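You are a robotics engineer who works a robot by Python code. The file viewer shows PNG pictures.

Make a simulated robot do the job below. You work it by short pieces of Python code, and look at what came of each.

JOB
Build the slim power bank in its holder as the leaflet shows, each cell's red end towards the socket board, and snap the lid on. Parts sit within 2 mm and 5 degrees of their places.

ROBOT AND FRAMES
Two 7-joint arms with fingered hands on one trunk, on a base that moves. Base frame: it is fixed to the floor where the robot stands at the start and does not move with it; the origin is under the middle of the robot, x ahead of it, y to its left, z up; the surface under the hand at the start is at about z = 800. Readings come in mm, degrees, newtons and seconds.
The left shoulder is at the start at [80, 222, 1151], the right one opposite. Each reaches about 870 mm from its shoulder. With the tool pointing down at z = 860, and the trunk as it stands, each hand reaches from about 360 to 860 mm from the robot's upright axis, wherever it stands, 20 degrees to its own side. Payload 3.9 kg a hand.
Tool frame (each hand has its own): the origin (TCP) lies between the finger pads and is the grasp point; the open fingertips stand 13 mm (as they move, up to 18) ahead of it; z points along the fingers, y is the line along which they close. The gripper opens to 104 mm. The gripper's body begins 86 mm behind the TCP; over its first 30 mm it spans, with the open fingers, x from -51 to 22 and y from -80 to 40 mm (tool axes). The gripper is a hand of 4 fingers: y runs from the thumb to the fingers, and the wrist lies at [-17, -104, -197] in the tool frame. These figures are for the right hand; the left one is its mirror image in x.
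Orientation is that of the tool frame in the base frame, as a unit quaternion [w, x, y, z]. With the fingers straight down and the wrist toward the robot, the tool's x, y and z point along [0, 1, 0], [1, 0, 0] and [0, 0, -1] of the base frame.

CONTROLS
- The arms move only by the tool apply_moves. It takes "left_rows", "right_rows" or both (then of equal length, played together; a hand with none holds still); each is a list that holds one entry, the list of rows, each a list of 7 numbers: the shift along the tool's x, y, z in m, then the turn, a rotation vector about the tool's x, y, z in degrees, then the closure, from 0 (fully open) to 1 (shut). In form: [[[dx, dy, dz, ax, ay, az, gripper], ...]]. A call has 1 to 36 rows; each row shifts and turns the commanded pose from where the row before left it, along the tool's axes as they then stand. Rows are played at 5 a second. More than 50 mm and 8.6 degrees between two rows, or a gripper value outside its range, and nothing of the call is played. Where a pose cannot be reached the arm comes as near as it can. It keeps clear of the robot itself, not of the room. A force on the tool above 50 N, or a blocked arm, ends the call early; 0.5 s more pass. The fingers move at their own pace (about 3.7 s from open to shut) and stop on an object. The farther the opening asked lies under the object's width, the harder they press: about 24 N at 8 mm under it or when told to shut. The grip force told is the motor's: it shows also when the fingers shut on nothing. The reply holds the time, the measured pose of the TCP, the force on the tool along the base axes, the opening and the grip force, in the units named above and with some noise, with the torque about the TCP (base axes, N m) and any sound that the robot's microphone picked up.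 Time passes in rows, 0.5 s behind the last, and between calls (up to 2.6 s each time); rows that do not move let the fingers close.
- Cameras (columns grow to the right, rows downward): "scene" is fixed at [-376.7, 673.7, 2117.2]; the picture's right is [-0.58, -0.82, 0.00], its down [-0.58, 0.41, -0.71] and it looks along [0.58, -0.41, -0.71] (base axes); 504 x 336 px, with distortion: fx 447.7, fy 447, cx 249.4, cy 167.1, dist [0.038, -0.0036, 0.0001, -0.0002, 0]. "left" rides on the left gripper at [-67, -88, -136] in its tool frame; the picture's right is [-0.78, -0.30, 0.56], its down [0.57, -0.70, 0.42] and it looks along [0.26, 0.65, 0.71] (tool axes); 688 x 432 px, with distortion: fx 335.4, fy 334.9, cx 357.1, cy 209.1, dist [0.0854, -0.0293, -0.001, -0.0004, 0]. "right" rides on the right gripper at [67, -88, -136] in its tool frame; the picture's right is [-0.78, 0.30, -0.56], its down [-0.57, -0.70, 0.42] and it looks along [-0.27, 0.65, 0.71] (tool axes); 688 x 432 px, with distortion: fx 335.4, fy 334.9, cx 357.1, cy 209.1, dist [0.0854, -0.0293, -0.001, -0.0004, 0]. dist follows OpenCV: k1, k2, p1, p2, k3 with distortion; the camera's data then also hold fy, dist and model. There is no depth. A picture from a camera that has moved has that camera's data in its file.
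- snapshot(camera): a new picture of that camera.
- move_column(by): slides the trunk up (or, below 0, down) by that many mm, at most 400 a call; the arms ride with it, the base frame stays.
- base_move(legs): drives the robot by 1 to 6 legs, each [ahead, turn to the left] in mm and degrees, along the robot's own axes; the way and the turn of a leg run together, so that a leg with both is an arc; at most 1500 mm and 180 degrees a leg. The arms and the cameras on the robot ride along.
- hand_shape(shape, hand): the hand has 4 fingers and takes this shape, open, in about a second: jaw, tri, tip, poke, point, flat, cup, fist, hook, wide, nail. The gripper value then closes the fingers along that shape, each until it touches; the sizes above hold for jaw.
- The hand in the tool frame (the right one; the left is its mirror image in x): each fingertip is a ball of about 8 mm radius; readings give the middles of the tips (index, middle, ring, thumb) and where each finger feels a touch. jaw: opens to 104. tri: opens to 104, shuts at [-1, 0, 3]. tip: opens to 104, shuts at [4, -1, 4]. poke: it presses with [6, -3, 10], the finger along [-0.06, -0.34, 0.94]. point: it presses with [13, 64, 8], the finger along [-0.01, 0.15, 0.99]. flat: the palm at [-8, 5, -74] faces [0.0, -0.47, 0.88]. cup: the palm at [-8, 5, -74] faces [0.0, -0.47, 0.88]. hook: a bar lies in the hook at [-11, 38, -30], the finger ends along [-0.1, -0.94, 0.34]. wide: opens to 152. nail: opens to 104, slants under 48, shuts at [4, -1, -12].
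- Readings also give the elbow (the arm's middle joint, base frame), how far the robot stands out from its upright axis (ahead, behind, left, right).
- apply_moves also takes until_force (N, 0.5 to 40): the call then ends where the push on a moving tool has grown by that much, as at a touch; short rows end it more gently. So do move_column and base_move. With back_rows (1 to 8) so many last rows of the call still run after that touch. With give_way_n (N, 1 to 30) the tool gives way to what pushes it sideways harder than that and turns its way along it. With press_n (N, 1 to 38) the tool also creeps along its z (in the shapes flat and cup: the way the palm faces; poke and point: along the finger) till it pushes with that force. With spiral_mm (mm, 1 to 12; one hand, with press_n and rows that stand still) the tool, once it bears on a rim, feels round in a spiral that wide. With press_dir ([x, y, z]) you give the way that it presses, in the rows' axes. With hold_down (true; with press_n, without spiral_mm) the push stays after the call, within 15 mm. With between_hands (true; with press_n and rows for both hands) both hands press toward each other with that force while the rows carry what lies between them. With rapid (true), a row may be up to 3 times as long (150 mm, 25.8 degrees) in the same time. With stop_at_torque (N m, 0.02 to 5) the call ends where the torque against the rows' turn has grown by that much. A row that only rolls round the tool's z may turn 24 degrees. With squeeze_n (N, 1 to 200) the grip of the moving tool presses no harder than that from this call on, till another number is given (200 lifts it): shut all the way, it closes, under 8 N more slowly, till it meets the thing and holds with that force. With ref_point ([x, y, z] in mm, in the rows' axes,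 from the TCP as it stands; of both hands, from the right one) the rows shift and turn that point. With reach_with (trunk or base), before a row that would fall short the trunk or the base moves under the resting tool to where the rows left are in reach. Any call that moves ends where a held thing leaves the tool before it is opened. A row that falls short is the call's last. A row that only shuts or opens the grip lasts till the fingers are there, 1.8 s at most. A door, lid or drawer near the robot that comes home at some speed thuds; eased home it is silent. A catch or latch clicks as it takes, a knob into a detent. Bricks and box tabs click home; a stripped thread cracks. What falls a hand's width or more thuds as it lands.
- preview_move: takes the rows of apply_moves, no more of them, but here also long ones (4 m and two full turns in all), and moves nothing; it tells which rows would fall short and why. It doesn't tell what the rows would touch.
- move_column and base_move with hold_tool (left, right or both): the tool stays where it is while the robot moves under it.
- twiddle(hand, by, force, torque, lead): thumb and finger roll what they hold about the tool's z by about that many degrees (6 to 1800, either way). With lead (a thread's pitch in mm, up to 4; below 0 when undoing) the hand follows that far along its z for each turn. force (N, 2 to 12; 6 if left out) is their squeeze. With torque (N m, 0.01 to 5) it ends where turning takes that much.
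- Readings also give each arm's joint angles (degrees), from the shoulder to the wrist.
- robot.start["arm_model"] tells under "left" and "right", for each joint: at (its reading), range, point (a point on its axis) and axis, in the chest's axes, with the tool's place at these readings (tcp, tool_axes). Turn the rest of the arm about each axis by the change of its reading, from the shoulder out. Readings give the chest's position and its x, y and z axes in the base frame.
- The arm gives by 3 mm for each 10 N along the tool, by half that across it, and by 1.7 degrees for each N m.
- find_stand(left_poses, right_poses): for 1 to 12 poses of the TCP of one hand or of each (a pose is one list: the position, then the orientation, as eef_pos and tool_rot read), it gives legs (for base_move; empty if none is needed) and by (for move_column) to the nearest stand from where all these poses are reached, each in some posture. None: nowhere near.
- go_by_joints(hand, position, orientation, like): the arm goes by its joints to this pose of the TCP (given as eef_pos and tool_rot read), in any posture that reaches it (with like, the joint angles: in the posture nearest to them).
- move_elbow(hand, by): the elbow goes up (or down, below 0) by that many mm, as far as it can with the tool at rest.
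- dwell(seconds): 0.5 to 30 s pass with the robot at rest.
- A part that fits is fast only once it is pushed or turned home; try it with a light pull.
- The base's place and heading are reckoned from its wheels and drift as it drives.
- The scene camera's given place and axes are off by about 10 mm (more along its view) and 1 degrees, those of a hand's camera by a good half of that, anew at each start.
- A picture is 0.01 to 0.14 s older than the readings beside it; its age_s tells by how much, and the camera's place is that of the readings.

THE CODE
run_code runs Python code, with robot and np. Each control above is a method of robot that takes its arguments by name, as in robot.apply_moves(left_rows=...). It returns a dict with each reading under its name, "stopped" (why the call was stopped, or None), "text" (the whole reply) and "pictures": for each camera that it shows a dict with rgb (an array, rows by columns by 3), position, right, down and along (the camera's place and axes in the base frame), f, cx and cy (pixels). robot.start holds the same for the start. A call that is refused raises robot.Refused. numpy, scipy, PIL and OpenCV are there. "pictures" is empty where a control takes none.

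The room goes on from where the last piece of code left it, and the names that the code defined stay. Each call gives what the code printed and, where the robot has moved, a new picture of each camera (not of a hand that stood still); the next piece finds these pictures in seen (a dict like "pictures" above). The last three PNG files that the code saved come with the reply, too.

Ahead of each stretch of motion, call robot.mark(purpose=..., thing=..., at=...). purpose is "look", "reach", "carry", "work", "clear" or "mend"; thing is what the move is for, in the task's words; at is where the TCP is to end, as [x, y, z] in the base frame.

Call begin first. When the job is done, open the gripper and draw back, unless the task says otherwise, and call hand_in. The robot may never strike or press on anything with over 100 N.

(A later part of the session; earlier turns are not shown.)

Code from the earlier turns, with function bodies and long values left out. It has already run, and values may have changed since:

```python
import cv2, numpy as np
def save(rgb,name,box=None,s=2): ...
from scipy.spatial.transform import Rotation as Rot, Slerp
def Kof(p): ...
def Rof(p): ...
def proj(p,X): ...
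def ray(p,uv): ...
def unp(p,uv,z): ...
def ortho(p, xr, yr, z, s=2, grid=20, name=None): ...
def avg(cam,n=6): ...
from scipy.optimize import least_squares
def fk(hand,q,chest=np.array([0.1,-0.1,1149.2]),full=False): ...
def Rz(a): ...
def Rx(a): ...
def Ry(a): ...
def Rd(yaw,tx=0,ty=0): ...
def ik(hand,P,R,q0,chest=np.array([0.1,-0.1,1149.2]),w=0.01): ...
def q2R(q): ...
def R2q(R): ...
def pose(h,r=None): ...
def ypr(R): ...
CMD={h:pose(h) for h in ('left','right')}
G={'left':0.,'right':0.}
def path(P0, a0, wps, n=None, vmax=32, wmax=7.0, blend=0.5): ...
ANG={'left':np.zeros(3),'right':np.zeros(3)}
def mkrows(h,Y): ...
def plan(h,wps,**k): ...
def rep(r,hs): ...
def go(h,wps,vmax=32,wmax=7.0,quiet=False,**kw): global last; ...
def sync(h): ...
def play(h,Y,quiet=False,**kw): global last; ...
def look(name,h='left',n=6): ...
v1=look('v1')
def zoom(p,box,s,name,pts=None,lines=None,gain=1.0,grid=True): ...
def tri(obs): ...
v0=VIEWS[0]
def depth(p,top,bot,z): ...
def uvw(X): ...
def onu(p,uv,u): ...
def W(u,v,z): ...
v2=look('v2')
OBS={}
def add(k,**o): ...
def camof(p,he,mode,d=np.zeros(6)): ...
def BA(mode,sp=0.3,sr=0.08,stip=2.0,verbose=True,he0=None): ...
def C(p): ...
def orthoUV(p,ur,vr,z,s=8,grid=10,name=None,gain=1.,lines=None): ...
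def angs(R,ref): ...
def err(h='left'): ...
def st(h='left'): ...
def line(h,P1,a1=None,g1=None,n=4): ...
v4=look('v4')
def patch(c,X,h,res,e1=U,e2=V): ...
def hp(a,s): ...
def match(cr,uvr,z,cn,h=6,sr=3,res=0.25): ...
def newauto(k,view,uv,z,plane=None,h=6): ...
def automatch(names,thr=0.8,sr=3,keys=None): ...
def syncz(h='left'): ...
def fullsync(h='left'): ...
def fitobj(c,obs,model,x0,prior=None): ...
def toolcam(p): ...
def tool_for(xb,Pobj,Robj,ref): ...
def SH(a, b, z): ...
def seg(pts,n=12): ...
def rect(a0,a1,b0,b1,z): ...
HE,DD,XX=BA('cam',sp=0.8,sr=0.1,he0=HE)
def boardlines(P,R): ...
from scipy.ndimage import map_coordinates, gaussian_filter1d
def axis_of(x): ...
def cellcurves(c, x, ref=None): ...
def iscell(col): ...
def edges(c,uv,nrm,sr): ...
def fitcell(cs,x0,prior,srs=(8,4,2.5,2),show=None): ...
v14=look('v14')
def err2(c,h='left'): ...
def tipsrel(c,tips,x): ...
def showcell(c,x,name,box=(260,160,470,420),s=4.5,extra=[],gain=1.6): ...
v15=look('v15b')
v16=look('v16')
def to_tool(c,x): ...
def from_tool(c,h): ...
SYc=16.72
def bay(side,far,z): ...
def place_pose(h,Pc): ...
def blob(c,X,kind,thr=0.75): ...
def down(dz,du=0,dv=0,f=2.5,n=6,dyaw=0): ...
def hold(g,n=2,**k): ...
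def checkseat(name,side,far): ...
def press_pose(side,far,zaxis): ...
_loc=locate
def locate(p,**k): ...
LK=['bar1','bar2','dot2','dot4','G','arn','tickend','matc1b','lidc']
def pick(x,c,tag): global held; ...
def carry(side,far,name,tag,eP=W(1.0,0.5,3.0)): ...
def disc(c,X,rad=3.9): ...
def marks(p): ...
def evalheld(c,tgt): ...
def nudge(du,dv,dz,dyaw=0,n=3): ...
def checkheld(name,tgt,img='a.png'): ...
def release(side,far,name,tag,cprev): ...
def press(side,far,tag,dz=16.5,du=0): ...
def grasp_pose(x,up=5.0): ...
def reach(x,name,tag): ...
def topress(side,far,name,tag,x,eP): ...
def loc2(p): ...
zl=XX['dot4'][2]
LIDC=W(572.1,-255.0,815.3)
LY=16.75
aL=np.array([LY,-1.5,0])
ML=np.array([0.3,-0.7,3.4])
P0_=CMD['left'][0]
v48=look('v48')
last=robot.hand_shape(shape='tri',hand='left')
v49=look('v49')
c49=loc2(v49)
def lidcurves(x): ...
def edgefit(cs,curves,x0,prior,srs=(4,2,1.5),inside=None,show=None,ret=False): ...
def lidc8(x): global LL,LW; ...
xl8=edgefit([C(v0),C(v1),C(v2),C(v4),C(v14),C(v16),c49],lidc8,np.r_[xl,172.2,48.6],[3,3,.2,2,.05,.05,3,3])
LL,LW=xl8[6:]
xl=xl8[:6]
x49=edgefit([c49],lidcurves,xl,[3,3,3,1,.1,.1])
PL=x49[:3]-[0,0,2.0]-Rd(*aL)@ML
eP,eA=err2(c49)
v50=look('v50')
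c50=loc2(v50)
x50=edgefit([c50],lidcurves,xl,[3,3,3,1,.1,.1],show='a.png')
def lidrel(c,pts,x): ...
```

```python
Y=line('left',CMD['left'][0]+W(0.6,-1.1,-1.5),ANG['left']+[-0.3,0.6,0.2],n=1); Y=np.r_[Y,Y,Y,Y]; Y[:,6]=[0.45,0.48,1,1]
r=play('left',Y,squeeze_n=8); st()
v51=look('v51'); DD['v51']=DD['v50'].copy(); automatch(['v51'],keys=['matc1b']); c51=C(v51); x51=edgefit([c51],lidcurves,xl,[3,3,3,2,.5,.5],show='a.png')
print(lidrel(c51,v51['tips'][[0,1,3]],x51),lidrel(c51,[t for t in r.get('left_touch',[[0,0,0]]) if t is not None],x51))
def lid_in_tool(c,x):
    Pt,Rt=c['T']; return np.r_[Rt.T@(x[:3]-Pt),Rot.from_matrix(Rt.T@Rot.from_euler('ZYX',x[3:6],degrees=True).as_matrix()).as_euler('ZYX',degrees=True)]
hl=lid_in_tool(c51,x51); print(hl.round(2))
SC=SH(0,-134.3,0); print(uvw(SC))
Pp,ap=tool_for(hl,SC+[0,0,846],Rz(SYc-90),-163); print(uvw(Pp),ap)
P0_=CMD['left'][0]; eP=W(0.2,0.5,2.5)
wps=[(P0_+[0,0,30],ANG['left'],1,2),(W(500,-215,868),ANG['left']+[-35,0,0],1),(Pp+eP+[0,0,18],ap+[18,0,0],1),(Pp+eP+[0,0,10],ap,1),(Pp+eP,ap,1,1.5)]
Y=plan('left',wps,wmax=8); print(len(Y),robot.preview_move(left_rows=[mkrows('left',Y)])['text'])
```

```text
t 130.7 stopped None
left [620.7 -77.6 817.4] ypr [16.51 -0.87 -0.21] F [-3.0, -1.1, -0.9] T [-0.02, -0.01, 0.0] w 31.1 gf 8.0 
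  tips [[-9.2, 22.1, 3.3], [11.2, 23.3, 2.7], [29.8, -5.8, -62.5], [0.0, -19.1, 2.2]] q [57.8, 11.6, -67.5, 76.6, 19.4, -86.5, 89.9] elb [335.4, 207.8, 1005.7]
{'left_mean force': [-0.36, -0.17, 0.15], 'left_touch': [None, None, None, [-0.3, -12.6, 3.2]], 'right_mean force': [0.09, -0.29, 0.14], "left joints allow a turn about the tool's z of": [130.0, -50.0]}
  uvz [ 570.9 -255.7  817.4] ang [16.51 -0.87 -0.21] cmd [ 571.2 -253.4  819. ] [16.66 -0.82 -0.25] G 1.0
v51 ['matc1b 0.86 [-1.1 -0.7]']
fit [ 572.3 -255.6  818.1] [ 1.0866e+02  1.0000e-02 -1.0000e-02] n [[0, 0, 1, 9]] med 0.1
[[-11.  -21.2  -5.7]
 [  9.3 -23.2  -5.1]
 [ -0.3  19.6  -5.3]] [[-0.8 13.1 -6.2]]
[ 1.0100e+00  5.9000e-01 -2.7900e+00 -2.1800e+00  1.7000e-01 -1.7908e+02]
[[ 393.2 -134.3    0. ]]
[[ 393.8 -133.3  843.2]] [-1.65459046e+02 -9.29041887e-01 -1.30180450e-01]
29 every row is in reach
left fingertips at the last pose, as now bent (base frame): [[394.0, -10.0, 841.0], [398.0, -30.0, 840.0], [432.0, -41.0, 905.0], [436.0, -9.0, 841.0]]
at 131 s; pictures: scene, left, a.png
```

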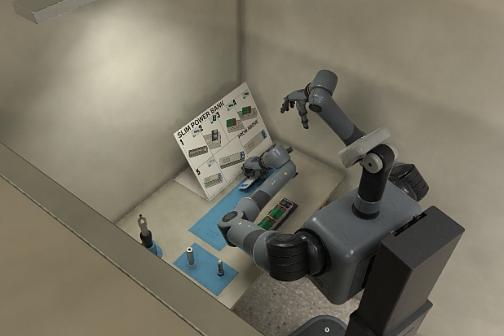

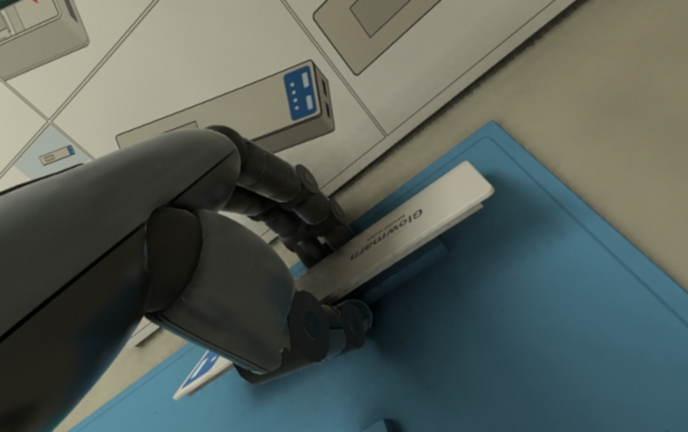

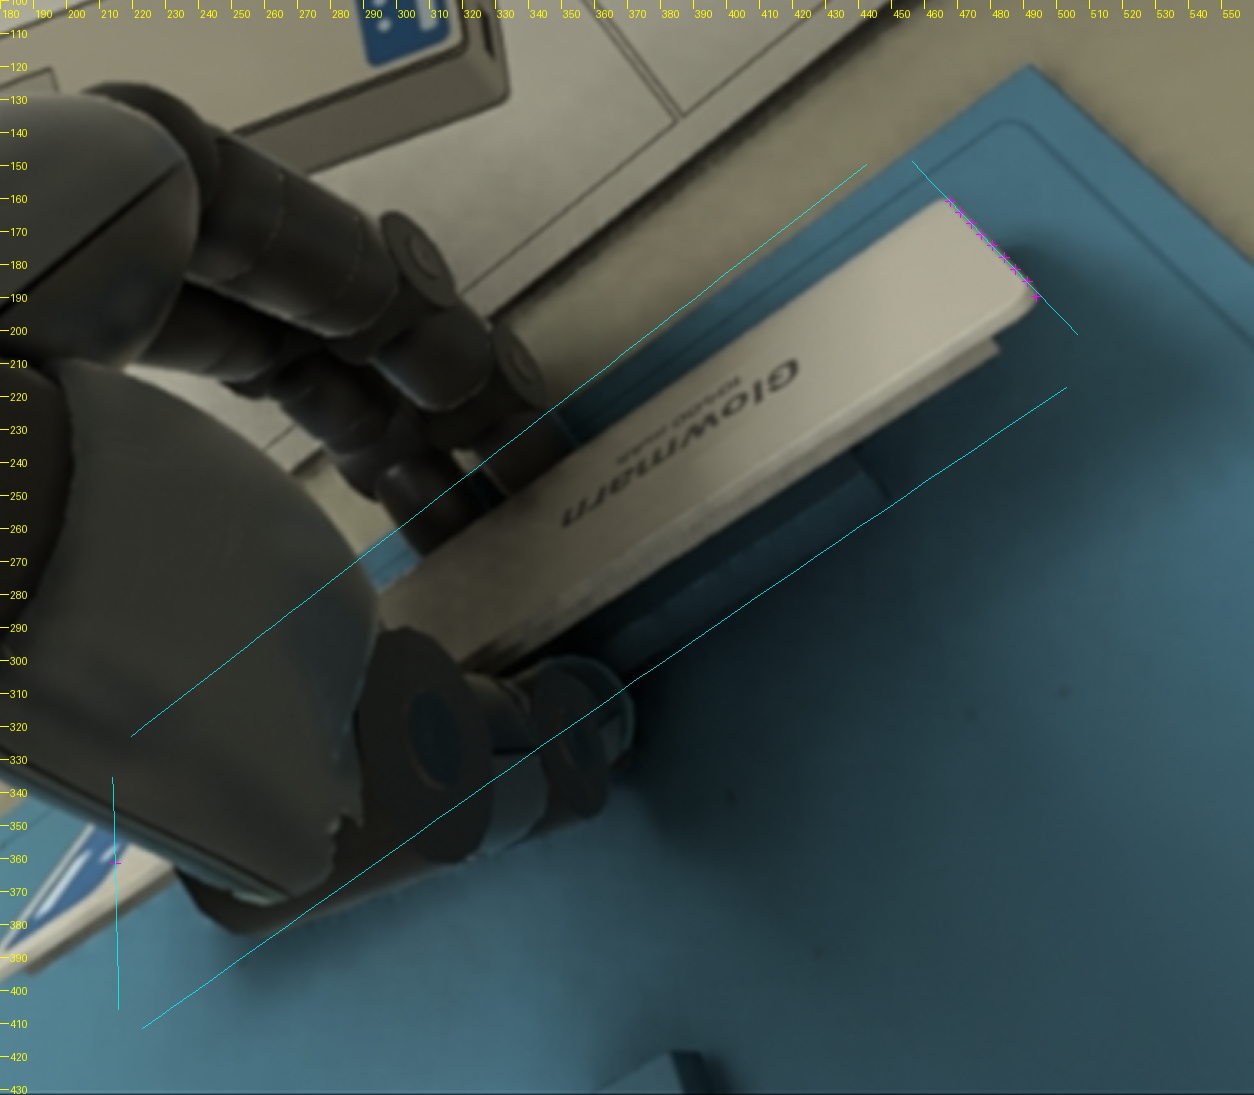

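```python
LM=dict(a=(-86,-24.2,0),b=(-86,24.2,0),c=(86,24.2,0))
Rl=Rot.from_euler('ZYX',xl[3:],degrees=True).as_matrix()
for k,uv in dict(G=(440,222),n=(378.5,260)).items(): LM[k]=Rl.T@(unp(c50,[uv],815.2)[0]-xl[:3])
xx,e=fitobj(c51,dict(a=(466,158.5),b=(493,186),c=(172.5,394.5),G=(416,212.5),n=(353,255)),LM,np.r_[xl[:3]+[0,0,8],106.6,0,30]); print(uvw(xx[:3]),xx[3:],e)
xx=edgefit([c51],lambda x:[k for k in lidcurves(x)],xx,[.3,.3,.3,.3,.3,1],srs=(2,))
Rr=Rot.from_euler('ZYX',xx[3:],degrees=True).as_matrix()
print('edges',uvw(np.array([[0,24.2,0],[0,-24.2,0],[0,-21.8,-6.5],[0,21.8,-6.5]])@Rr.T+xx[:3]))
Pt,Rt=c51['T']; print('tool',uvw(Pt),'tips',uvw(Pt+v51['tips']@Rt.T),'touch',uvw(Pt+Rt@np.array([-0.3,-12.6,3.2])))
print('rest corner',uvw(unp(c51,[(449,251.5)],802.5)))
zoom(c51,(330,145,510,320),7,'a.png',gain=2.2)
zoom(c51,(160,330,260,420),10,'b.png',gain=1.3)
r51=avg('right',4); zoom(r51,(0,150,260,400),4.5,'c.png',gain=1.2)
```

```text
[[ 571.3 -254.4  828.6]] [103.88964615   1.99919706  35.68086368] 0.8974294705342344
fit [ 570.8 -254.4  828.4] [104.37   1.43  35.25] n [[2, 21, 1, 16]] med 0.14
edges [[ 551.1 -253.1  842.4]
 [ 590.6 -255.7  814.4]
 [ 584.8 -255.5  810.5]
 [ 549.3 -253.2  835.7]]
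tool [[ 571.7 -256.6  815.3]] tips [[ 593.8 -266.   812.4]
 [ 595.2 -245.7  813. ]
 [ 565.2 -226.6  877.7]
 [ 552.7 -256.5  812.8]] touch [[ 559.2 -256.8  811.9]]
rest corner [[ 559.1 -310.3  802.5]]
at 131 s; pictures: a.png, b.png, c.png
```

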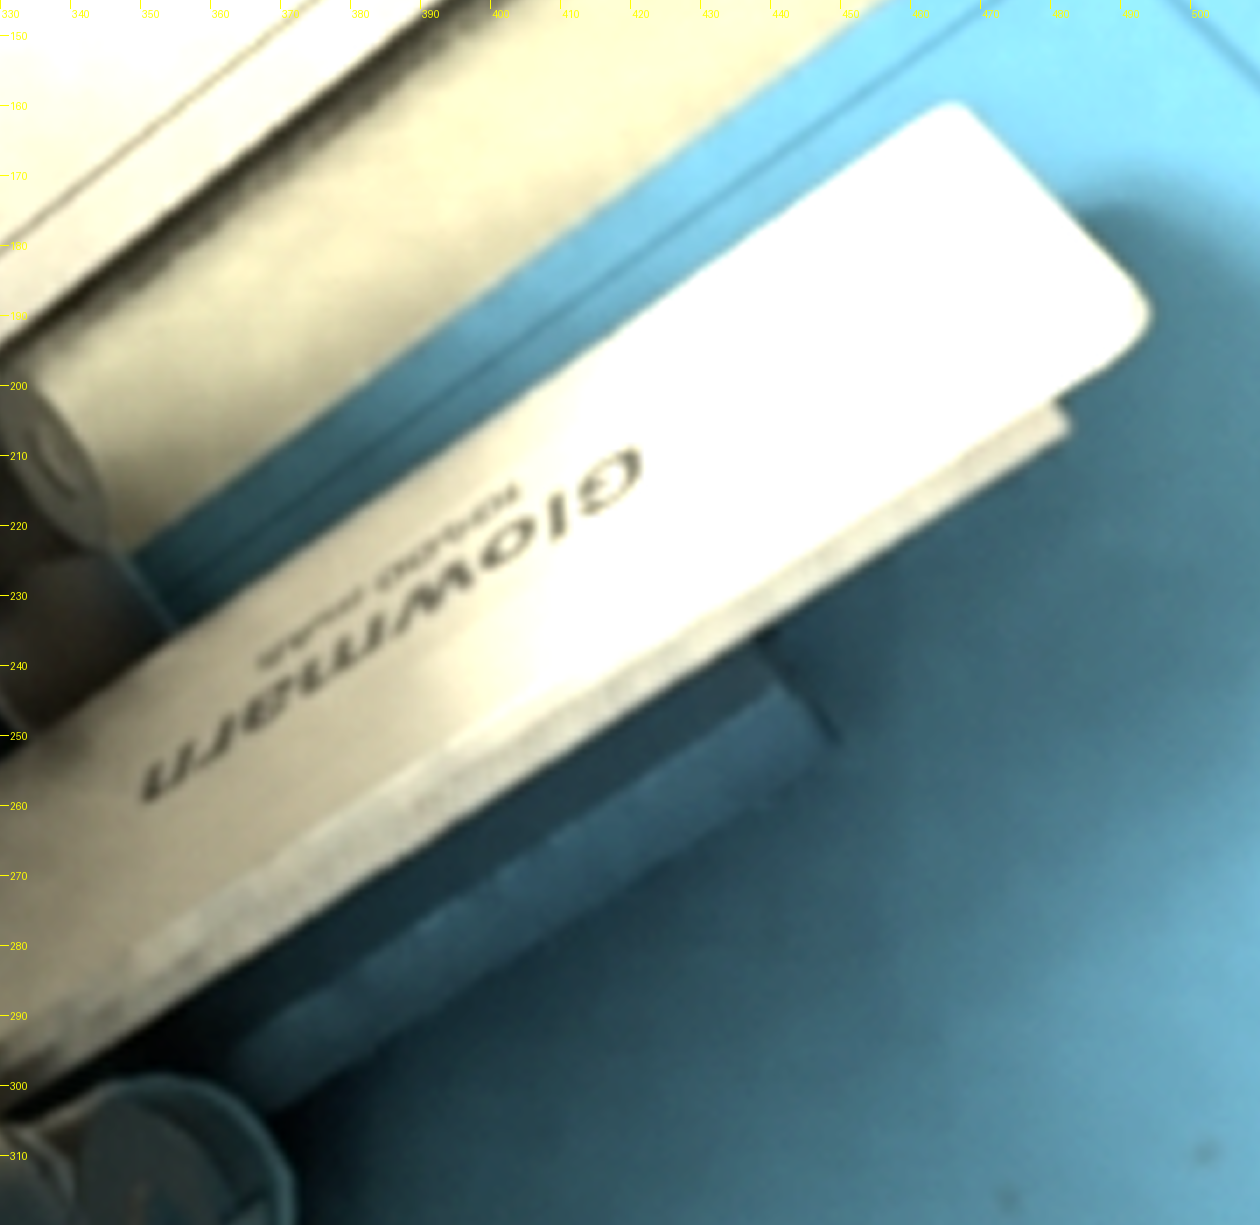

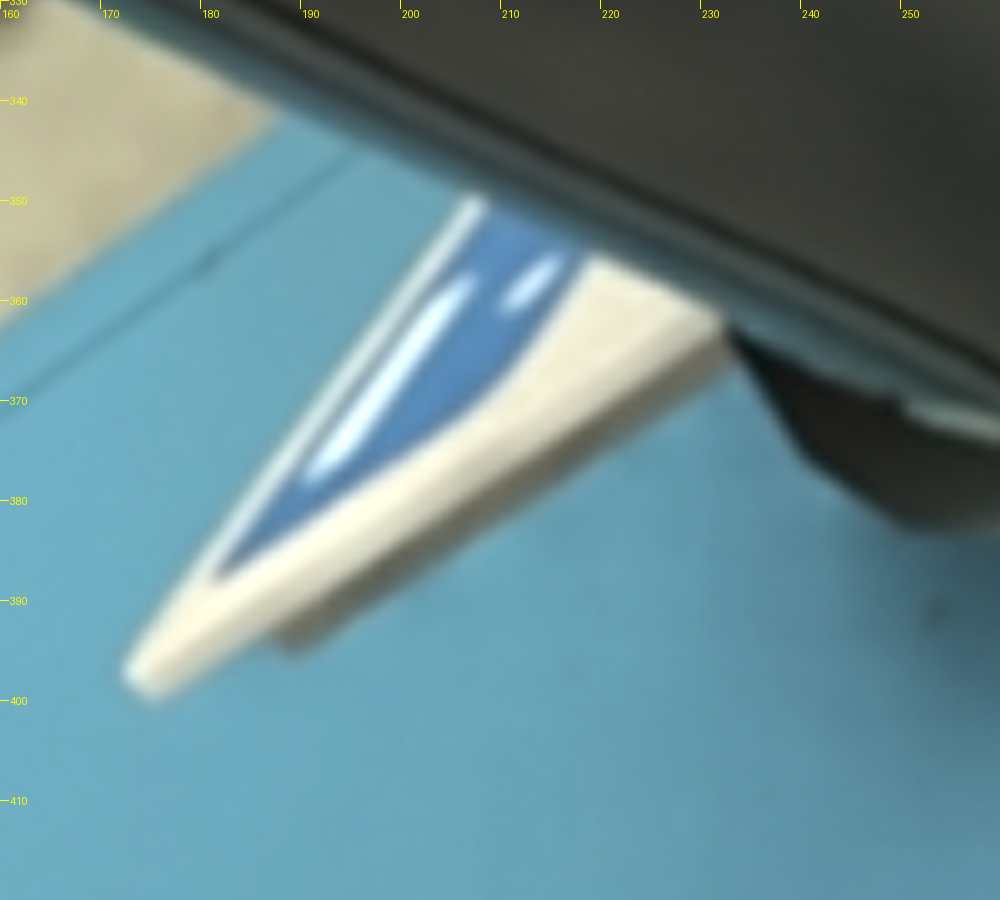

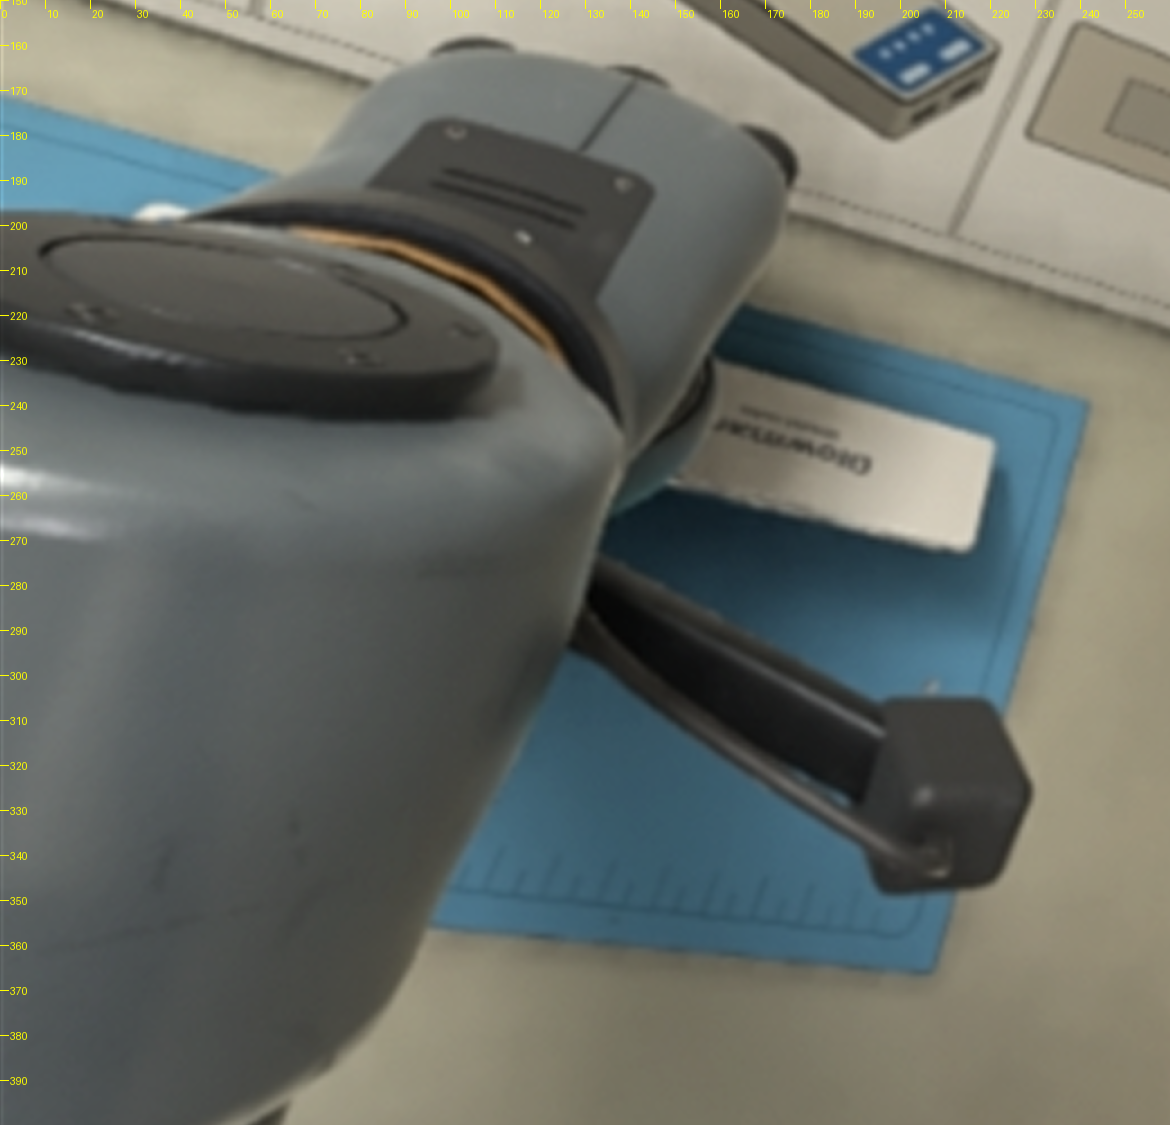

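```python
robot.mark(purpose='mend',thing='lid',at=[float(v) for v in (CMD['left'][0]-[0,0,10]).round(0)])
Y=np.array([np.r_[CMD['left'][0],ANG['left'],g] for g in (0.68,0.64,0.60,0.56,0.52,0.48,0.44,0.40)])
r=play('left',Y); st()
v52=look('v52')
for k,uv,h in (('m1',(502.5,310),4),('m2',(473.5,317),4),('m3',(497,128),8)):
    newauto(k,'v50',uv,802.5,None,h); XX[k]=unp(c50,[uv],802.5)[0]
for n,p in (('v51',v51),('v52',v52)):
    if n in OBS['matc1b']: OBS['matc1b'].pop(n)
    automatch([n],sr=4,thr=0.6,keys=['m1','m2','m3']); _loc(p)
c52=C(v52)
x52=edgefit([c52],lidcurves,xl,[6,6,.5,5,.2,.2],srs=(12,6,3,1.5),show='a.png'); print(lidrel(c52,v52['tips'][[0,1,3]],x52))
```

```text
t 135.0 stopped None
left [622.3 -76.4 816.5] ypr [16.51 -0.87 -0.21] F [-0.5, 0.2, -0.6] T [-0.02, 0.01, 0.04] w 62.4 gf 0.0 
  tips [[-10.4, 38.2, 4.5], [10.9, 38.4, 4.1], [29.8, -6.4, -53.5], [0.9, -39.8, 3.2]] q [57.8, 11.6, -67.5, 76.4, 19.4, -86.4, 89.9] elb [335.4, 207.8, 1005.7]
{'left_mean force': [-0.19, -0.14, 0.13], 'right_mean force': [0.08, -0.06, 0.11], "left joints allow a turn about the tool's z of": [130.0, -50.0]}
  uvz [ 572.8 -255.   816.5] ang [16.51 -0.87 -0.21] cmd [ 571.2 -253.4  819. ] [16.66 -0.82 -0.25] G 0.4
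v51 ['m1 0.76 [-0.4 -1.1]', 'm2 0.69 [-0.5 -1.2]', 'm3 0.95 [-1.1 -0.6]']
v51 {}
v51 {}
d [[0.5 1.  1.1]] [-0. -0. -0.] rms 0.07 true tool [[ 571.8 -255.7  816.4]] read [[ 570.9 -255.7  817.4]]
v52 ['m1 0.80 [ 1.8 -0.3]', 'm2 0.74 [ 1.7 -0.3]', 'm3 0.94 [ 2.8 -0.8]']
v52 {}
v52 {}
d [[-1.2  0.5 -1.5]] [ 0.03  0.04 -0.07] rms 0.13 true tool [[ 572.7 -255.5  816.1]] read [[ 572.8 -255.   816.5]]
fit [ 570.  -253.7  815. ] [105.15   0.22  -0.11] n [[30, 26, 4, 16]] med 0.15
[[-11.2 -41.2  -2.9]
 [ 10.1 -40.9  -2.5]
 [ -1.7  37.   -2.7]]
at 135 s; pictures: scene, left, a.png
```

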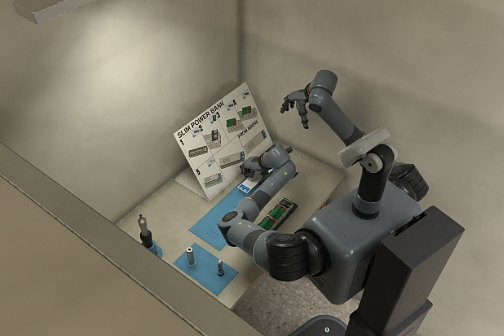

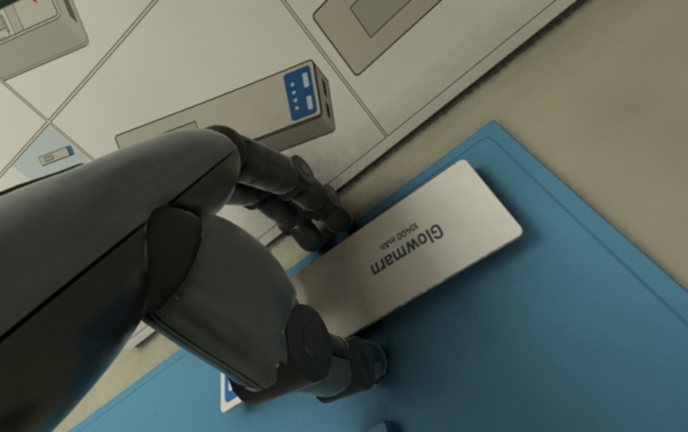

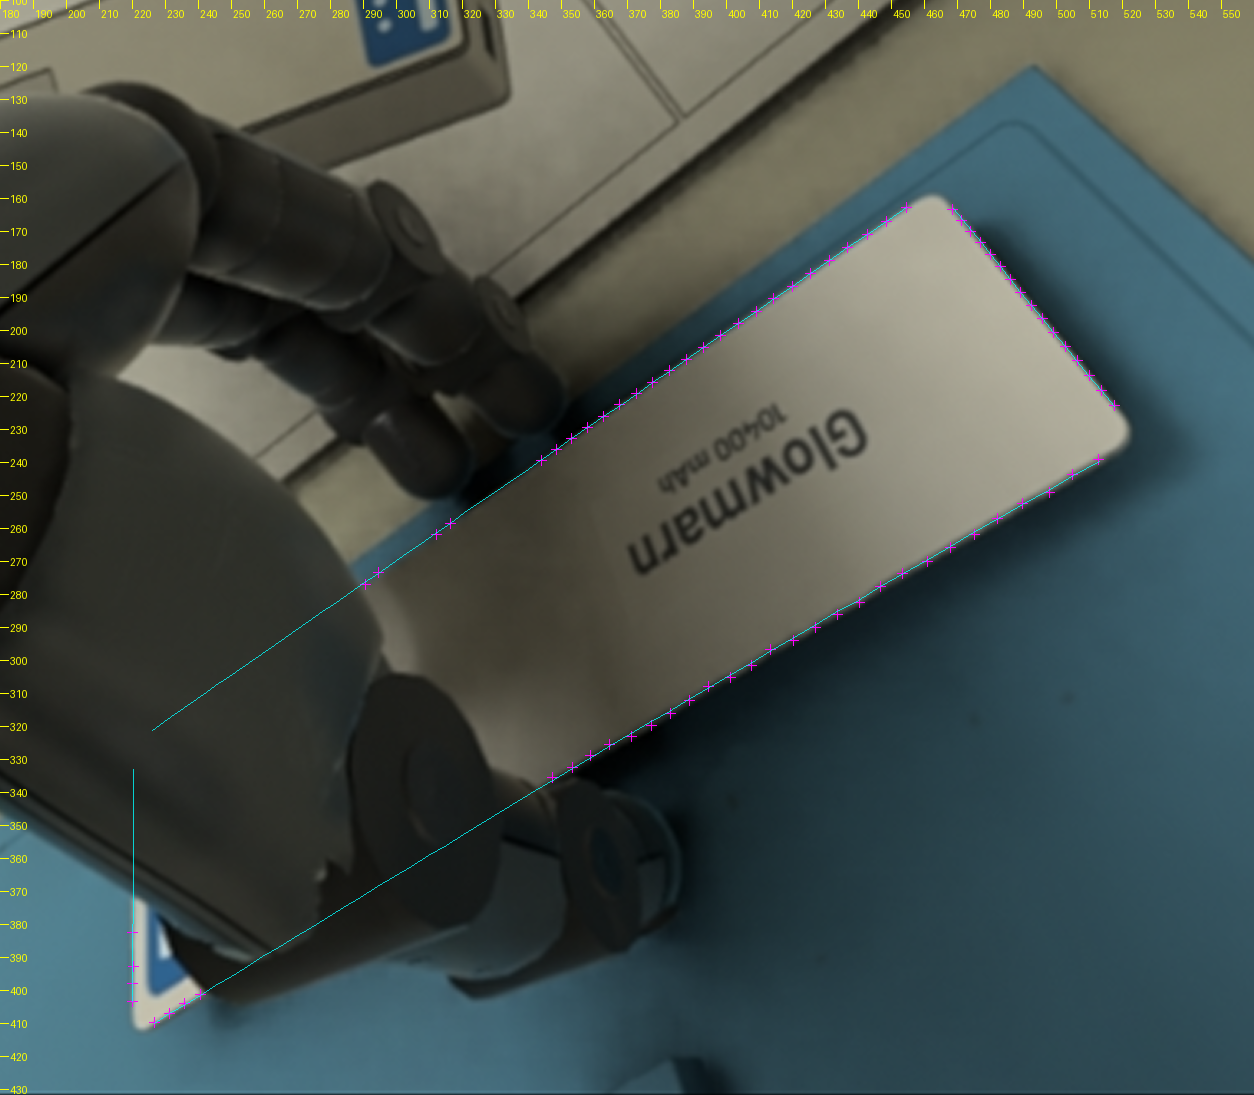

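```python
xl=np.r_[x52[:2],815.1,x52[3],0,0]
for k in ['G','arn','lidc','bar1','bar2','dot2','dot4']:
    if k in LK: LK.remove(k)
LK+=['m1','m2','m3']
aL=np.array([xl[3]-90+7.5,-0.8,0]); ML=np.array([-3.2,-0.7,-4.75])
PL=xl[:3]-[0,0,1.7]-Rd(*aL)@ML; eP,eA=err2(c52); print(uvw(PL),uvw(eP),eA)
P0_=CMD['left'][0]
r=go('left',[(P0_+[0,0,22],ANG['left'],0.36,1),(PL+eP+[0,0,50],aL+eA,0.28)],quiet=True)
last=robot.hand_shape(shape='nail',hand='left'); G['left']=0.; rep(last,['left'])
r=go('left',[(PL+eP+[0,0,32],aL+eA,0.54),(PL+eP+[0,0,14],aL+eA,0.54,2)],squeeze_n=200); st()
v53=look('v53'); c53=C(v53); x53=edgefit([c53],lidcurves,xl,[3,3,3,1,.1,.1],srs=(8,4,2,1.5),show='a.png')
print(lidrel(c53,v53['tips'][[0,3]],x53),lidrel(c53,[ML],x53))
```

```text
[[ 570.4 -250.5  808.7]] [[-1.5  2.1  2.9]] [ 0.18550604  0.06351512 -0.00671026]
t 137.3 stopped None
left [618.9 -74.  860. ] ypr [22.84 -0.95  0.22] F [-1.0, 0.4, 0.2] T [-0.02, -0.03, -0.01] w 94.9 gf 0.1 
  tips [[-11.6, 53.4, 4.6], [10.7, -3.2, -43.7], [29.8, -6.4, -53.5], [-0.5, -59.5, 0.5]] q [60.9, 11.1, -64.6, 78.7, 21.3, -95.4, 93.1] elb [340.4, 201.9, 1016.0]
t 141.4 stopped None
left [621.2 -72.5 822.4] ypr [22.84 -0.95  0.22] F [0.6, 0.2, 0.5] T [0.0, -0.02, 0.0] w 47.5 gf 0.0 
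  tips [[-9.8, 30.8, -10.6], [10.7, -4.1, -46.8], [29.8, -6.4, -53.5], [-1.0, -32.1, -12.2]] q [58.7, 10.0, -66.8, 75.3, 19.4, -91.4, 94.3] elb [336.3, 199.6, 1006.8]
{"left joints allow a turn about the tool's z of": [140.0, -40.0]}
  uvz [ 572.9 -251.   822.4] ang [22.84 -0.95  0.22] cmd [ 568.9 -248.3  825.6] [ 2.283e+01 -7.400e-01 -1.000e-02] G 0.5400000000000001
fit [ 569.2 -254.   816.3] [ 1.0553e+02 -7.0000e-02 -0.0000e+00] n [[26, 33, 0, 16]] med 0.12
[[ -3.3 -33.3  17.9]
 [ -2.7  30.3  18.4]] [[-0.8 -1.3 11.5]]
at 141 s; pictures: scene, left, a.png
```

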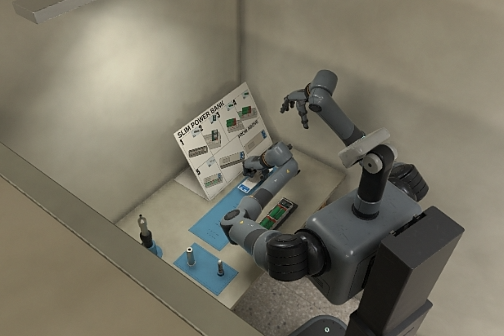

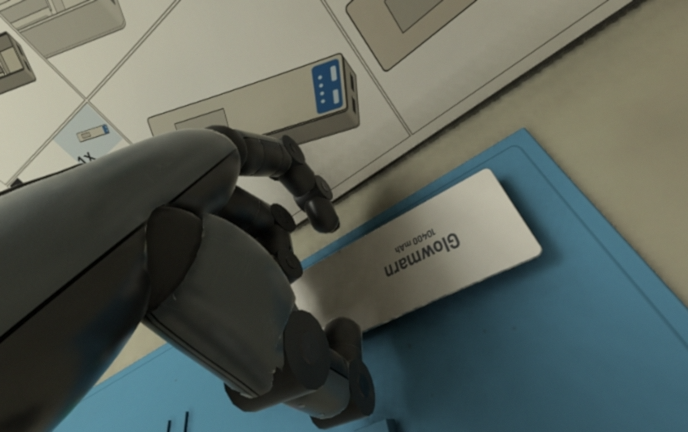

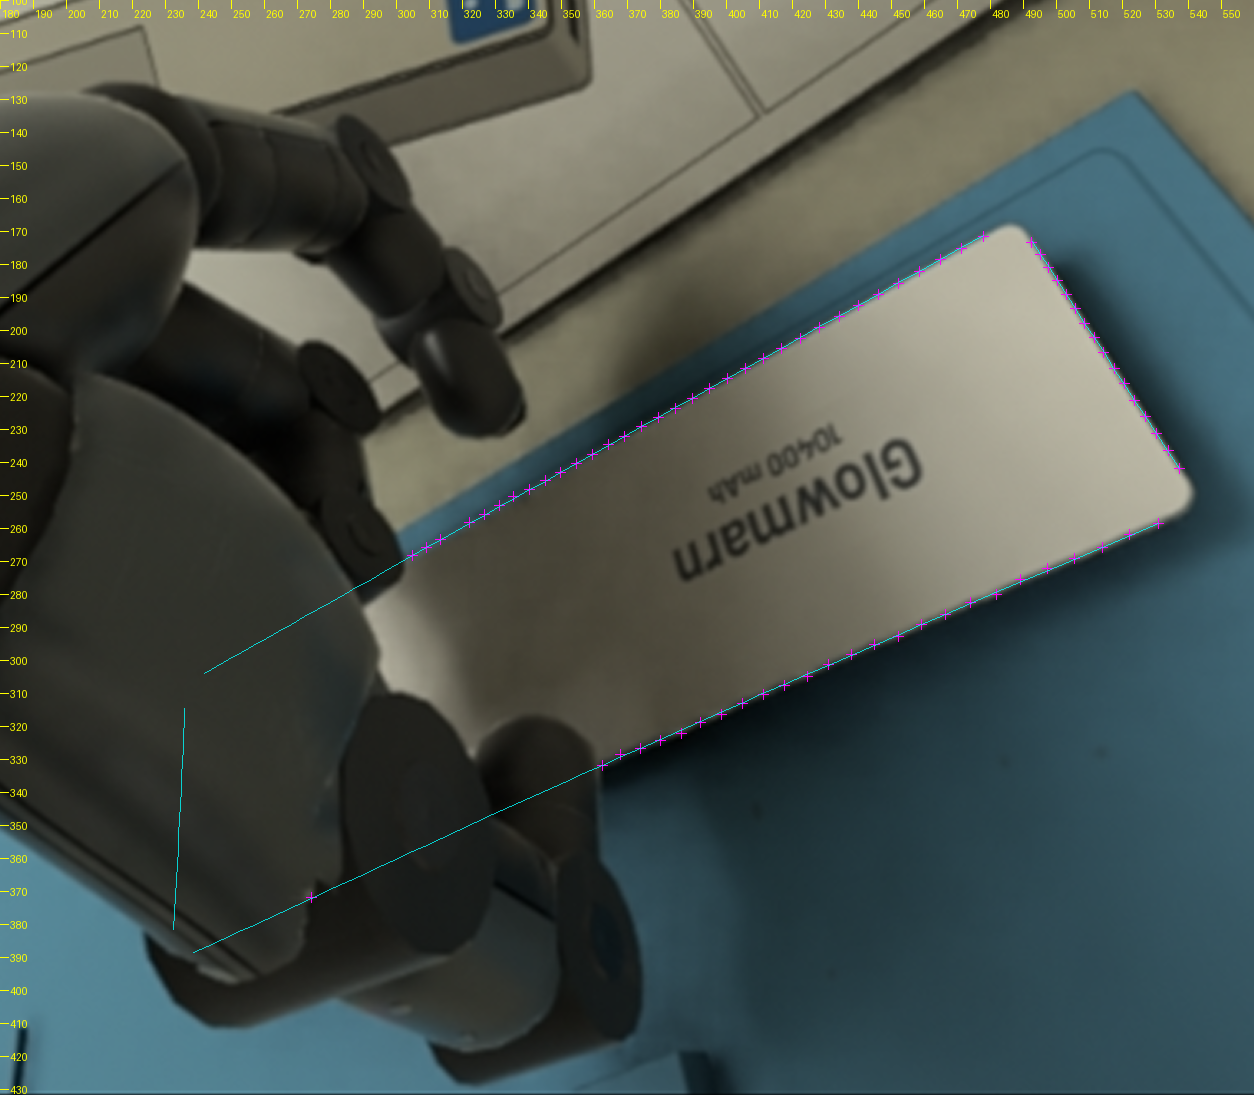

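```python
c53=loc2(v53); x53=edgefit([c53],lidcurves,xl,[1,1,.3,1,.1,.1]); rel=lidrel(c53,[[-3.2,0.4,-4.75]],x53)[0]; print(rel)
d=W(rel[1],-rel[0],-rel[2]-1.7)
Y=line('left',CMD['left'][0]+d,n=5); Y[:,:2]=Y[-1,:2]
r=play('left',Y); st()
v54=look('v54'); c54=loc2(v54); x54=edgefit([c54],lidcurves,xl,[1,1,.3,1,.3,.3],show='a.png')
print(lidrel(c54,v54['tips'][[0,3]],x54),lidrel(c54,[[-3.2,0.4,-4.75]],x54))
```

```text
v53 ['matc1b 0.86 [0.3 0.4]', 'm1 0.83 [0.4 0.4]', 'm3 0.94 [0.6 0.4]']
v53 {}
v53 {}
d [[ 0.   0.4 -0.5]] [0.01 0.01 0.01] rms 0.17 true tool [[ 570.9 -251.2  822.6]] read [[ 572.9 -251.   822.4]]
fit [ 569.4 -253.7  815.4] [ 1.055e+02 -4.000e-02 -5.000e-02] n [[25, 33, 0, 16]] med 0.11
[-0.6 -2.2 11.9]
t 142.9 stopped None
left [616.1 -74.2 808.1] ypr [22.84 -0.95  0.22] F [0.7, -0.5, -0.3] T [-0.02, 0.01, 0.02] w 48.0 gf 0.0 
  tips [[-10.2, 31.2, -12.1], [10.7, -4.1, -46.8], [29.8, -6.4, -53.5], [-0.9, -32.5, -13.4]] q [57.6, 9.6, -67.7, 74.6, 18.5, -90.4, 95.0] elb [331.4, 200.1, 1002.1]
{"left joints allow a turn about the tool's z of": [140.0, -40.0]}
  uvz [ 567.5 -251.1  808.1] ang [22.84 -0.95  0.22] cmd [ 566.7 -247.7  812. ] [ 2.283e+01 -7.400e-01 -1.000e-02] G 0.5400000000000001
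v54 ['matc1b 0.86 [-1.3 -0.1]', 'm1 0.80 [-1.2 -0.2]', 'm3 0.94 [-1.3 -0.1]']
v54 {}
v54 {}
d [[ 0.9  0.3 -0.6]] [0.02 0.02 0.02] rms 0.11 true tool [[ 567.8 -250.3  808.9]] read [[ 567.5 -251.1  808.1]]
fit [ 569.4 -253.7  815.2] [ 1.0579e+02 -7.0000e-02 -1.5000e-01] n [[20, 21, 0, 16]] med 0.15
[[ -3.  -30.4   6.3]
 [ -1.6  34.    6.6]] [[ 0.2  0.9 -1.6]]
at 143 s; pictures: scene, left, a.png
```

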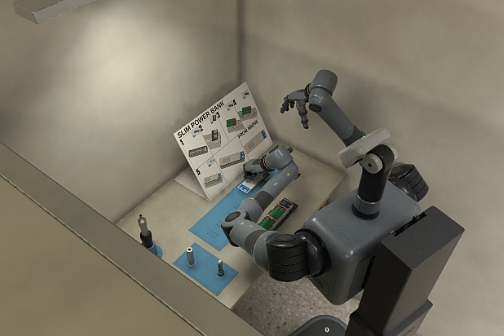

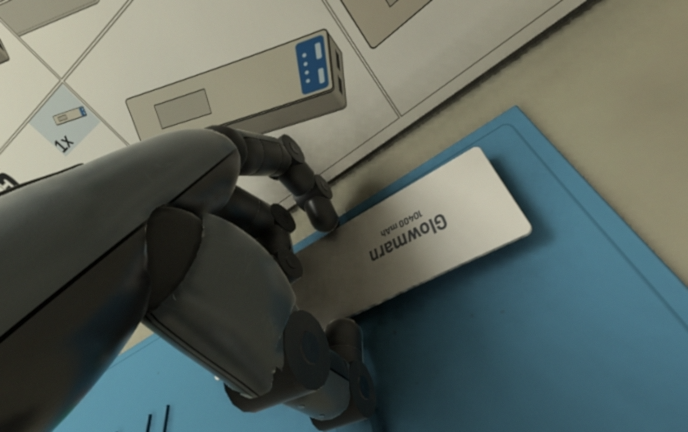

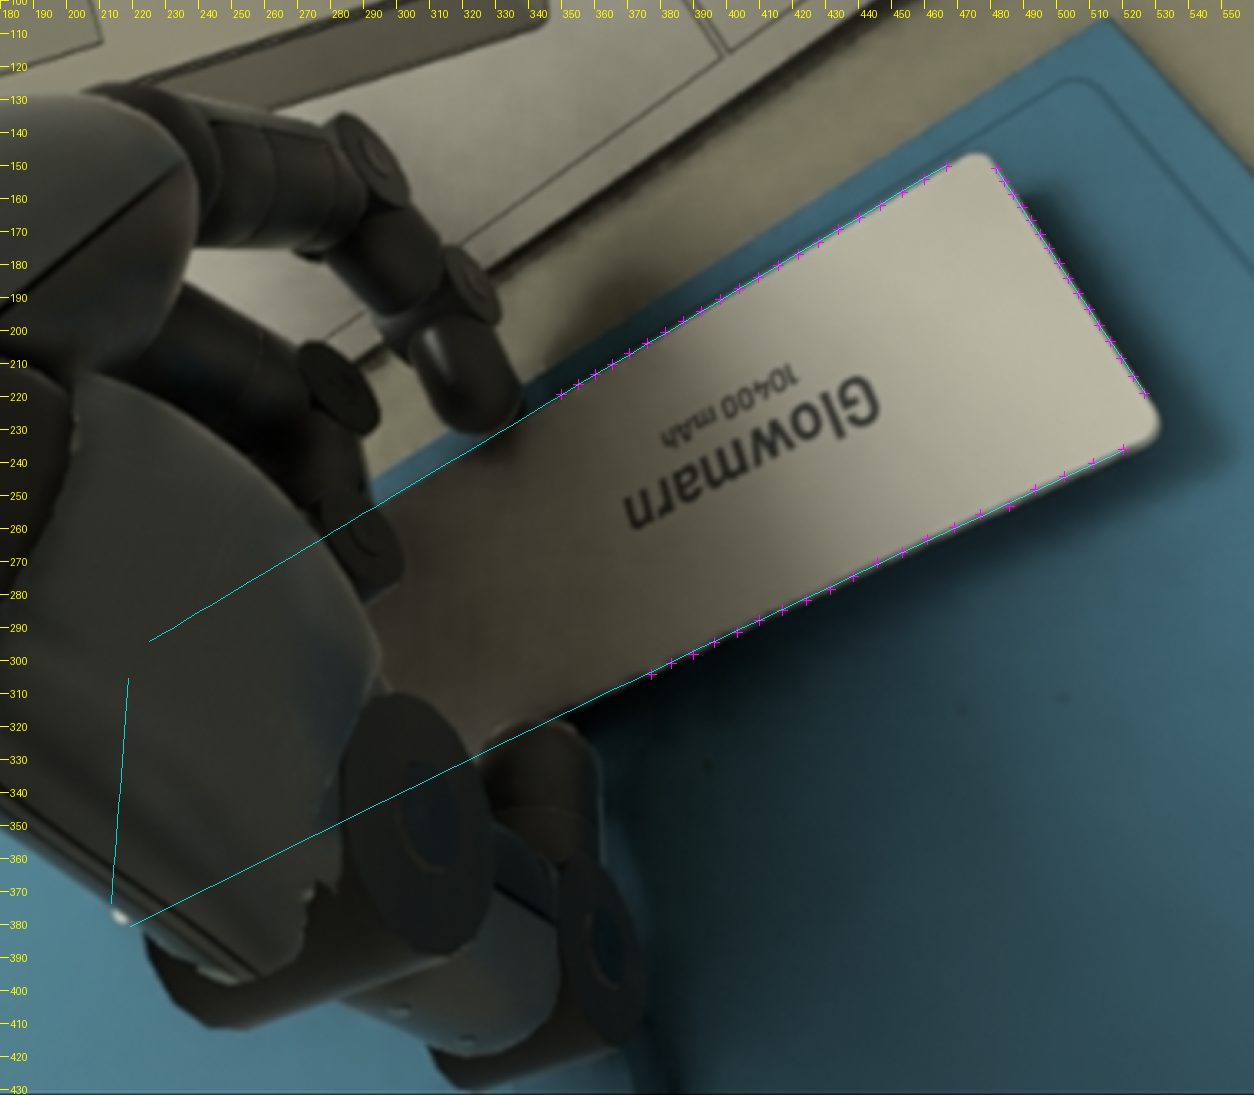

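```python
Y=line('left',CMD['left'][0]+W(1.0,0,-0.6),n=1); Y=np.r_[Y,Y,Y]; Y[:,6]=[0.54,1,1]
r=play('left',Y,squeeze_n=5); st()
v55=look('v55'); c55=loc2(v55); x55=edgefit([c55],lidcurves,x54,[2,1,.3,2,.5,.5],show='a.png',srs=(6,3,1.5))
print(lidrel(c55,v55['tips'][[0,3]],x55),lidrel(c55,[t for t in r.get('left_touch',[[0,0,0]]) if t is not None],x55))
```

```text
t 144.3 stopped None
left [618.4 -73.  809.6] ypr [22.84 -0.95  0.22] F [0.2, 0.3, 1.3] T [-0.01, -0.01, 0.06] w 40.9 gf 4.4 
  tips [[-9.8, 26.5, -11.8], [11.2, -2.9, -51.1], [30.1, -7.4, -59.7], [-0.6, -30.2, -13.6]] q [57.6, 9.6, -67.6, 74.5, 18.5, -90.3, 94.9] elb [332.6, 200.0, 1002.8]
{'left_mean force': [0.17, -0.32, 1.26], 'left_touch': [[-5.7, 24.4, -4.9], None, None, [2.1, -23.6, -5.0]], 'right_mean force': [-0.06, 0.13, 0.04], "left joints allow a turn about the tool's z of": [140.0, -40.0]}
  uvz [ 570.  -250.6  809.6] ang [22.84 -0.95  0.22] cmd [ 567.7 -247.7  811.4] [ 2.283e+01 -7.400e-01 -1.000e-02] G 1.0
v55 ['matc1b 0.85 [-0.5  0.3]', 'm3 0.92 [-0.4  0.4]']
v55 {}
v55 {}
d [[ 0.1 -0.1  0.1]] [-0. -0.  0.] rms 0.16 true tool [[ 569.6 -250.2  809.3]] read [[ 570.  -250.6  809.6]]
fit [ 569.  -253.5  815.1] [ 1.0537e+02 -2.4000e-01 -9.0000e-02] n [[21, 22, 0, 16]] med 0.13
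[[ -2.9 -27.8   6.4]
 [ -1.2  29.6   7.3]] [[  0.9 -25.3  -0.5]
 [  2.3  23.3  -1.2]]
at 144 s; pictures: scene, left, a.png
```

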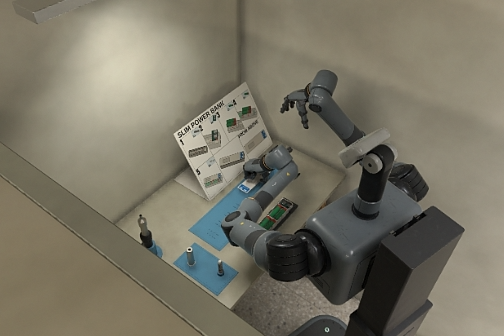

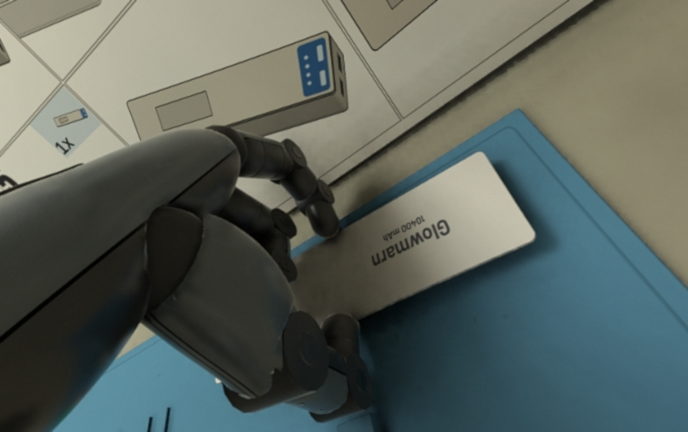

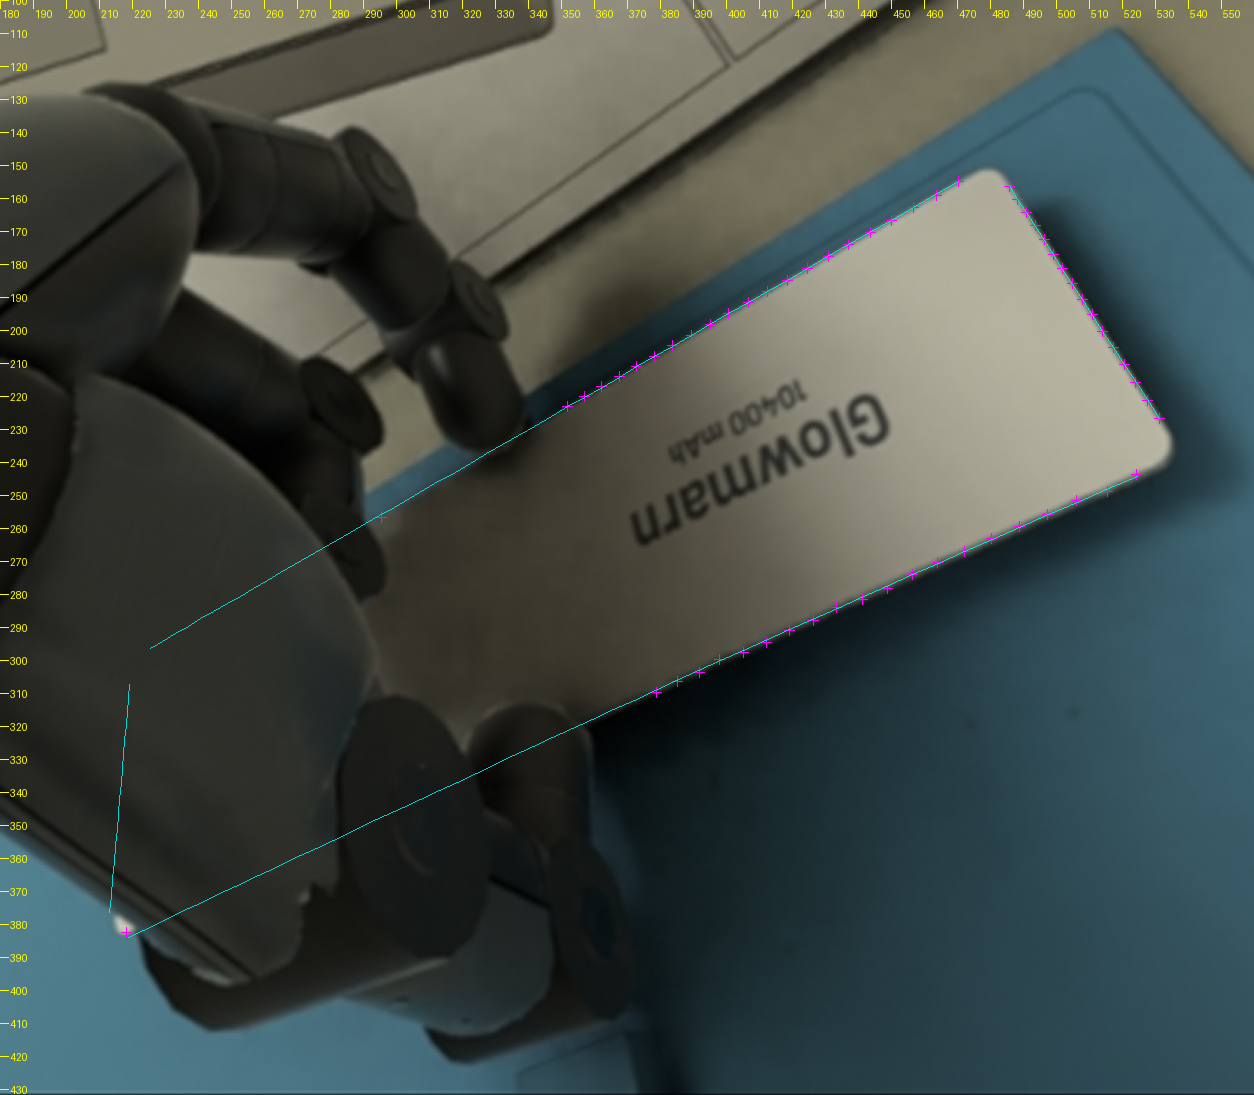

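```python
hl0=lid_in_tool(c55,x55); print(hl0.round(2))
robot.mark(purpose='carry',thing='lid',at=[float(SC[0]),float(SC[1]),828.])
P1=CMD['left'][0].copy()
Y=np.array([np.r_[P1+[0,0,dz],ANG['left'],1.0] for dz in (0,0.5,1.5,3,6,10,13)])
r=play('left',Y,squeeze_n=8); st()
def lid_from_tool(c,h):
    Pt,Rt=c['T']; return np.r_[Pt+Rt@h[:3],Rot.from_matrix(Rt@Rot.from_euler('ZYX',h[3:6],degrees=True).as_matrix()).as_euler('ZYX',degrees=True)]
v56=look('v56'); c56=loc2(v56); x56=edgefit([c56],lidcurves,lid_from_tool(c56,hl0),[.7,.5,.5,3,3,1],show='a.png',srs=(10,6,3,1.5))
hl=lid_in_tool(c56,x56); print(hl.round(2),lidrel(c56,[t for t in r.get('left_touch',[[0,0,0]]) if t is not None],x56))
```

```text
[-3.2600e+00 -8.2000e-01 -5.8600e+00  7.5800e+00 -1.0000e-02 -1.7906e+02]
t 146.0 stopped None
left [619.4 -73.5 823.6] ypr [22.84 -0.95  0.22] F [-0.2, 1.3, 0.1] T [0.02, 0.02, -0.03] w 40.3 gf 7.5 
  tips [[-9.8, 26.5, -11.8], [10.7, -2.5, -57.1], [30.4, -3.8, -63.8], [0.0, -30.7, -12.2]] q [58.3, 9.9, -66.5, 75.6, 19.0, -91.7, 94.1] elb [333.7, 201.8, 1006.5]
{'left_touch': [[-5.2, 24.2, -3.5], None, None, [4.6, -24.8, -5.0]], "left joints allow a turn about the tool's z of": [140.0, -40.0]}
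  uvz [ 570.8 -251.4  823.6] ang [22.84 -0.95  0.22] cmd [ 567.7 -247.7  824.4] [ 2.283e+01 -7.400e-01 -1.000e-02] G 1.0
v56 ['matc1b 0.85 [0.6 1.1]', 'm1 0.87 [0.6 1.3]', 'm3 0.93 [0.6 1.2]']
v56 {}
v56 {}
v56 {}
d [[-1.1 -2.1  0.3]] [-0.02 -0.03  0.05] rms 0.12 true tool [[ 570.  -250.8  822.2]] read [[ 570.8 -251.4  823.6]]
fit [ 569.1 -254.1  827.5] [105.13  -2.52  -0.44] n [[21, 19, 1, 16]] med 0.11
[  -3.19   -1.15   -5.32    7.77    2.16 -179.43] [[  1.4 -25.4  -1.6]
 [  4.5  24.5  -0.7]]
at 146 s; pictures: scene, left, a.png
```

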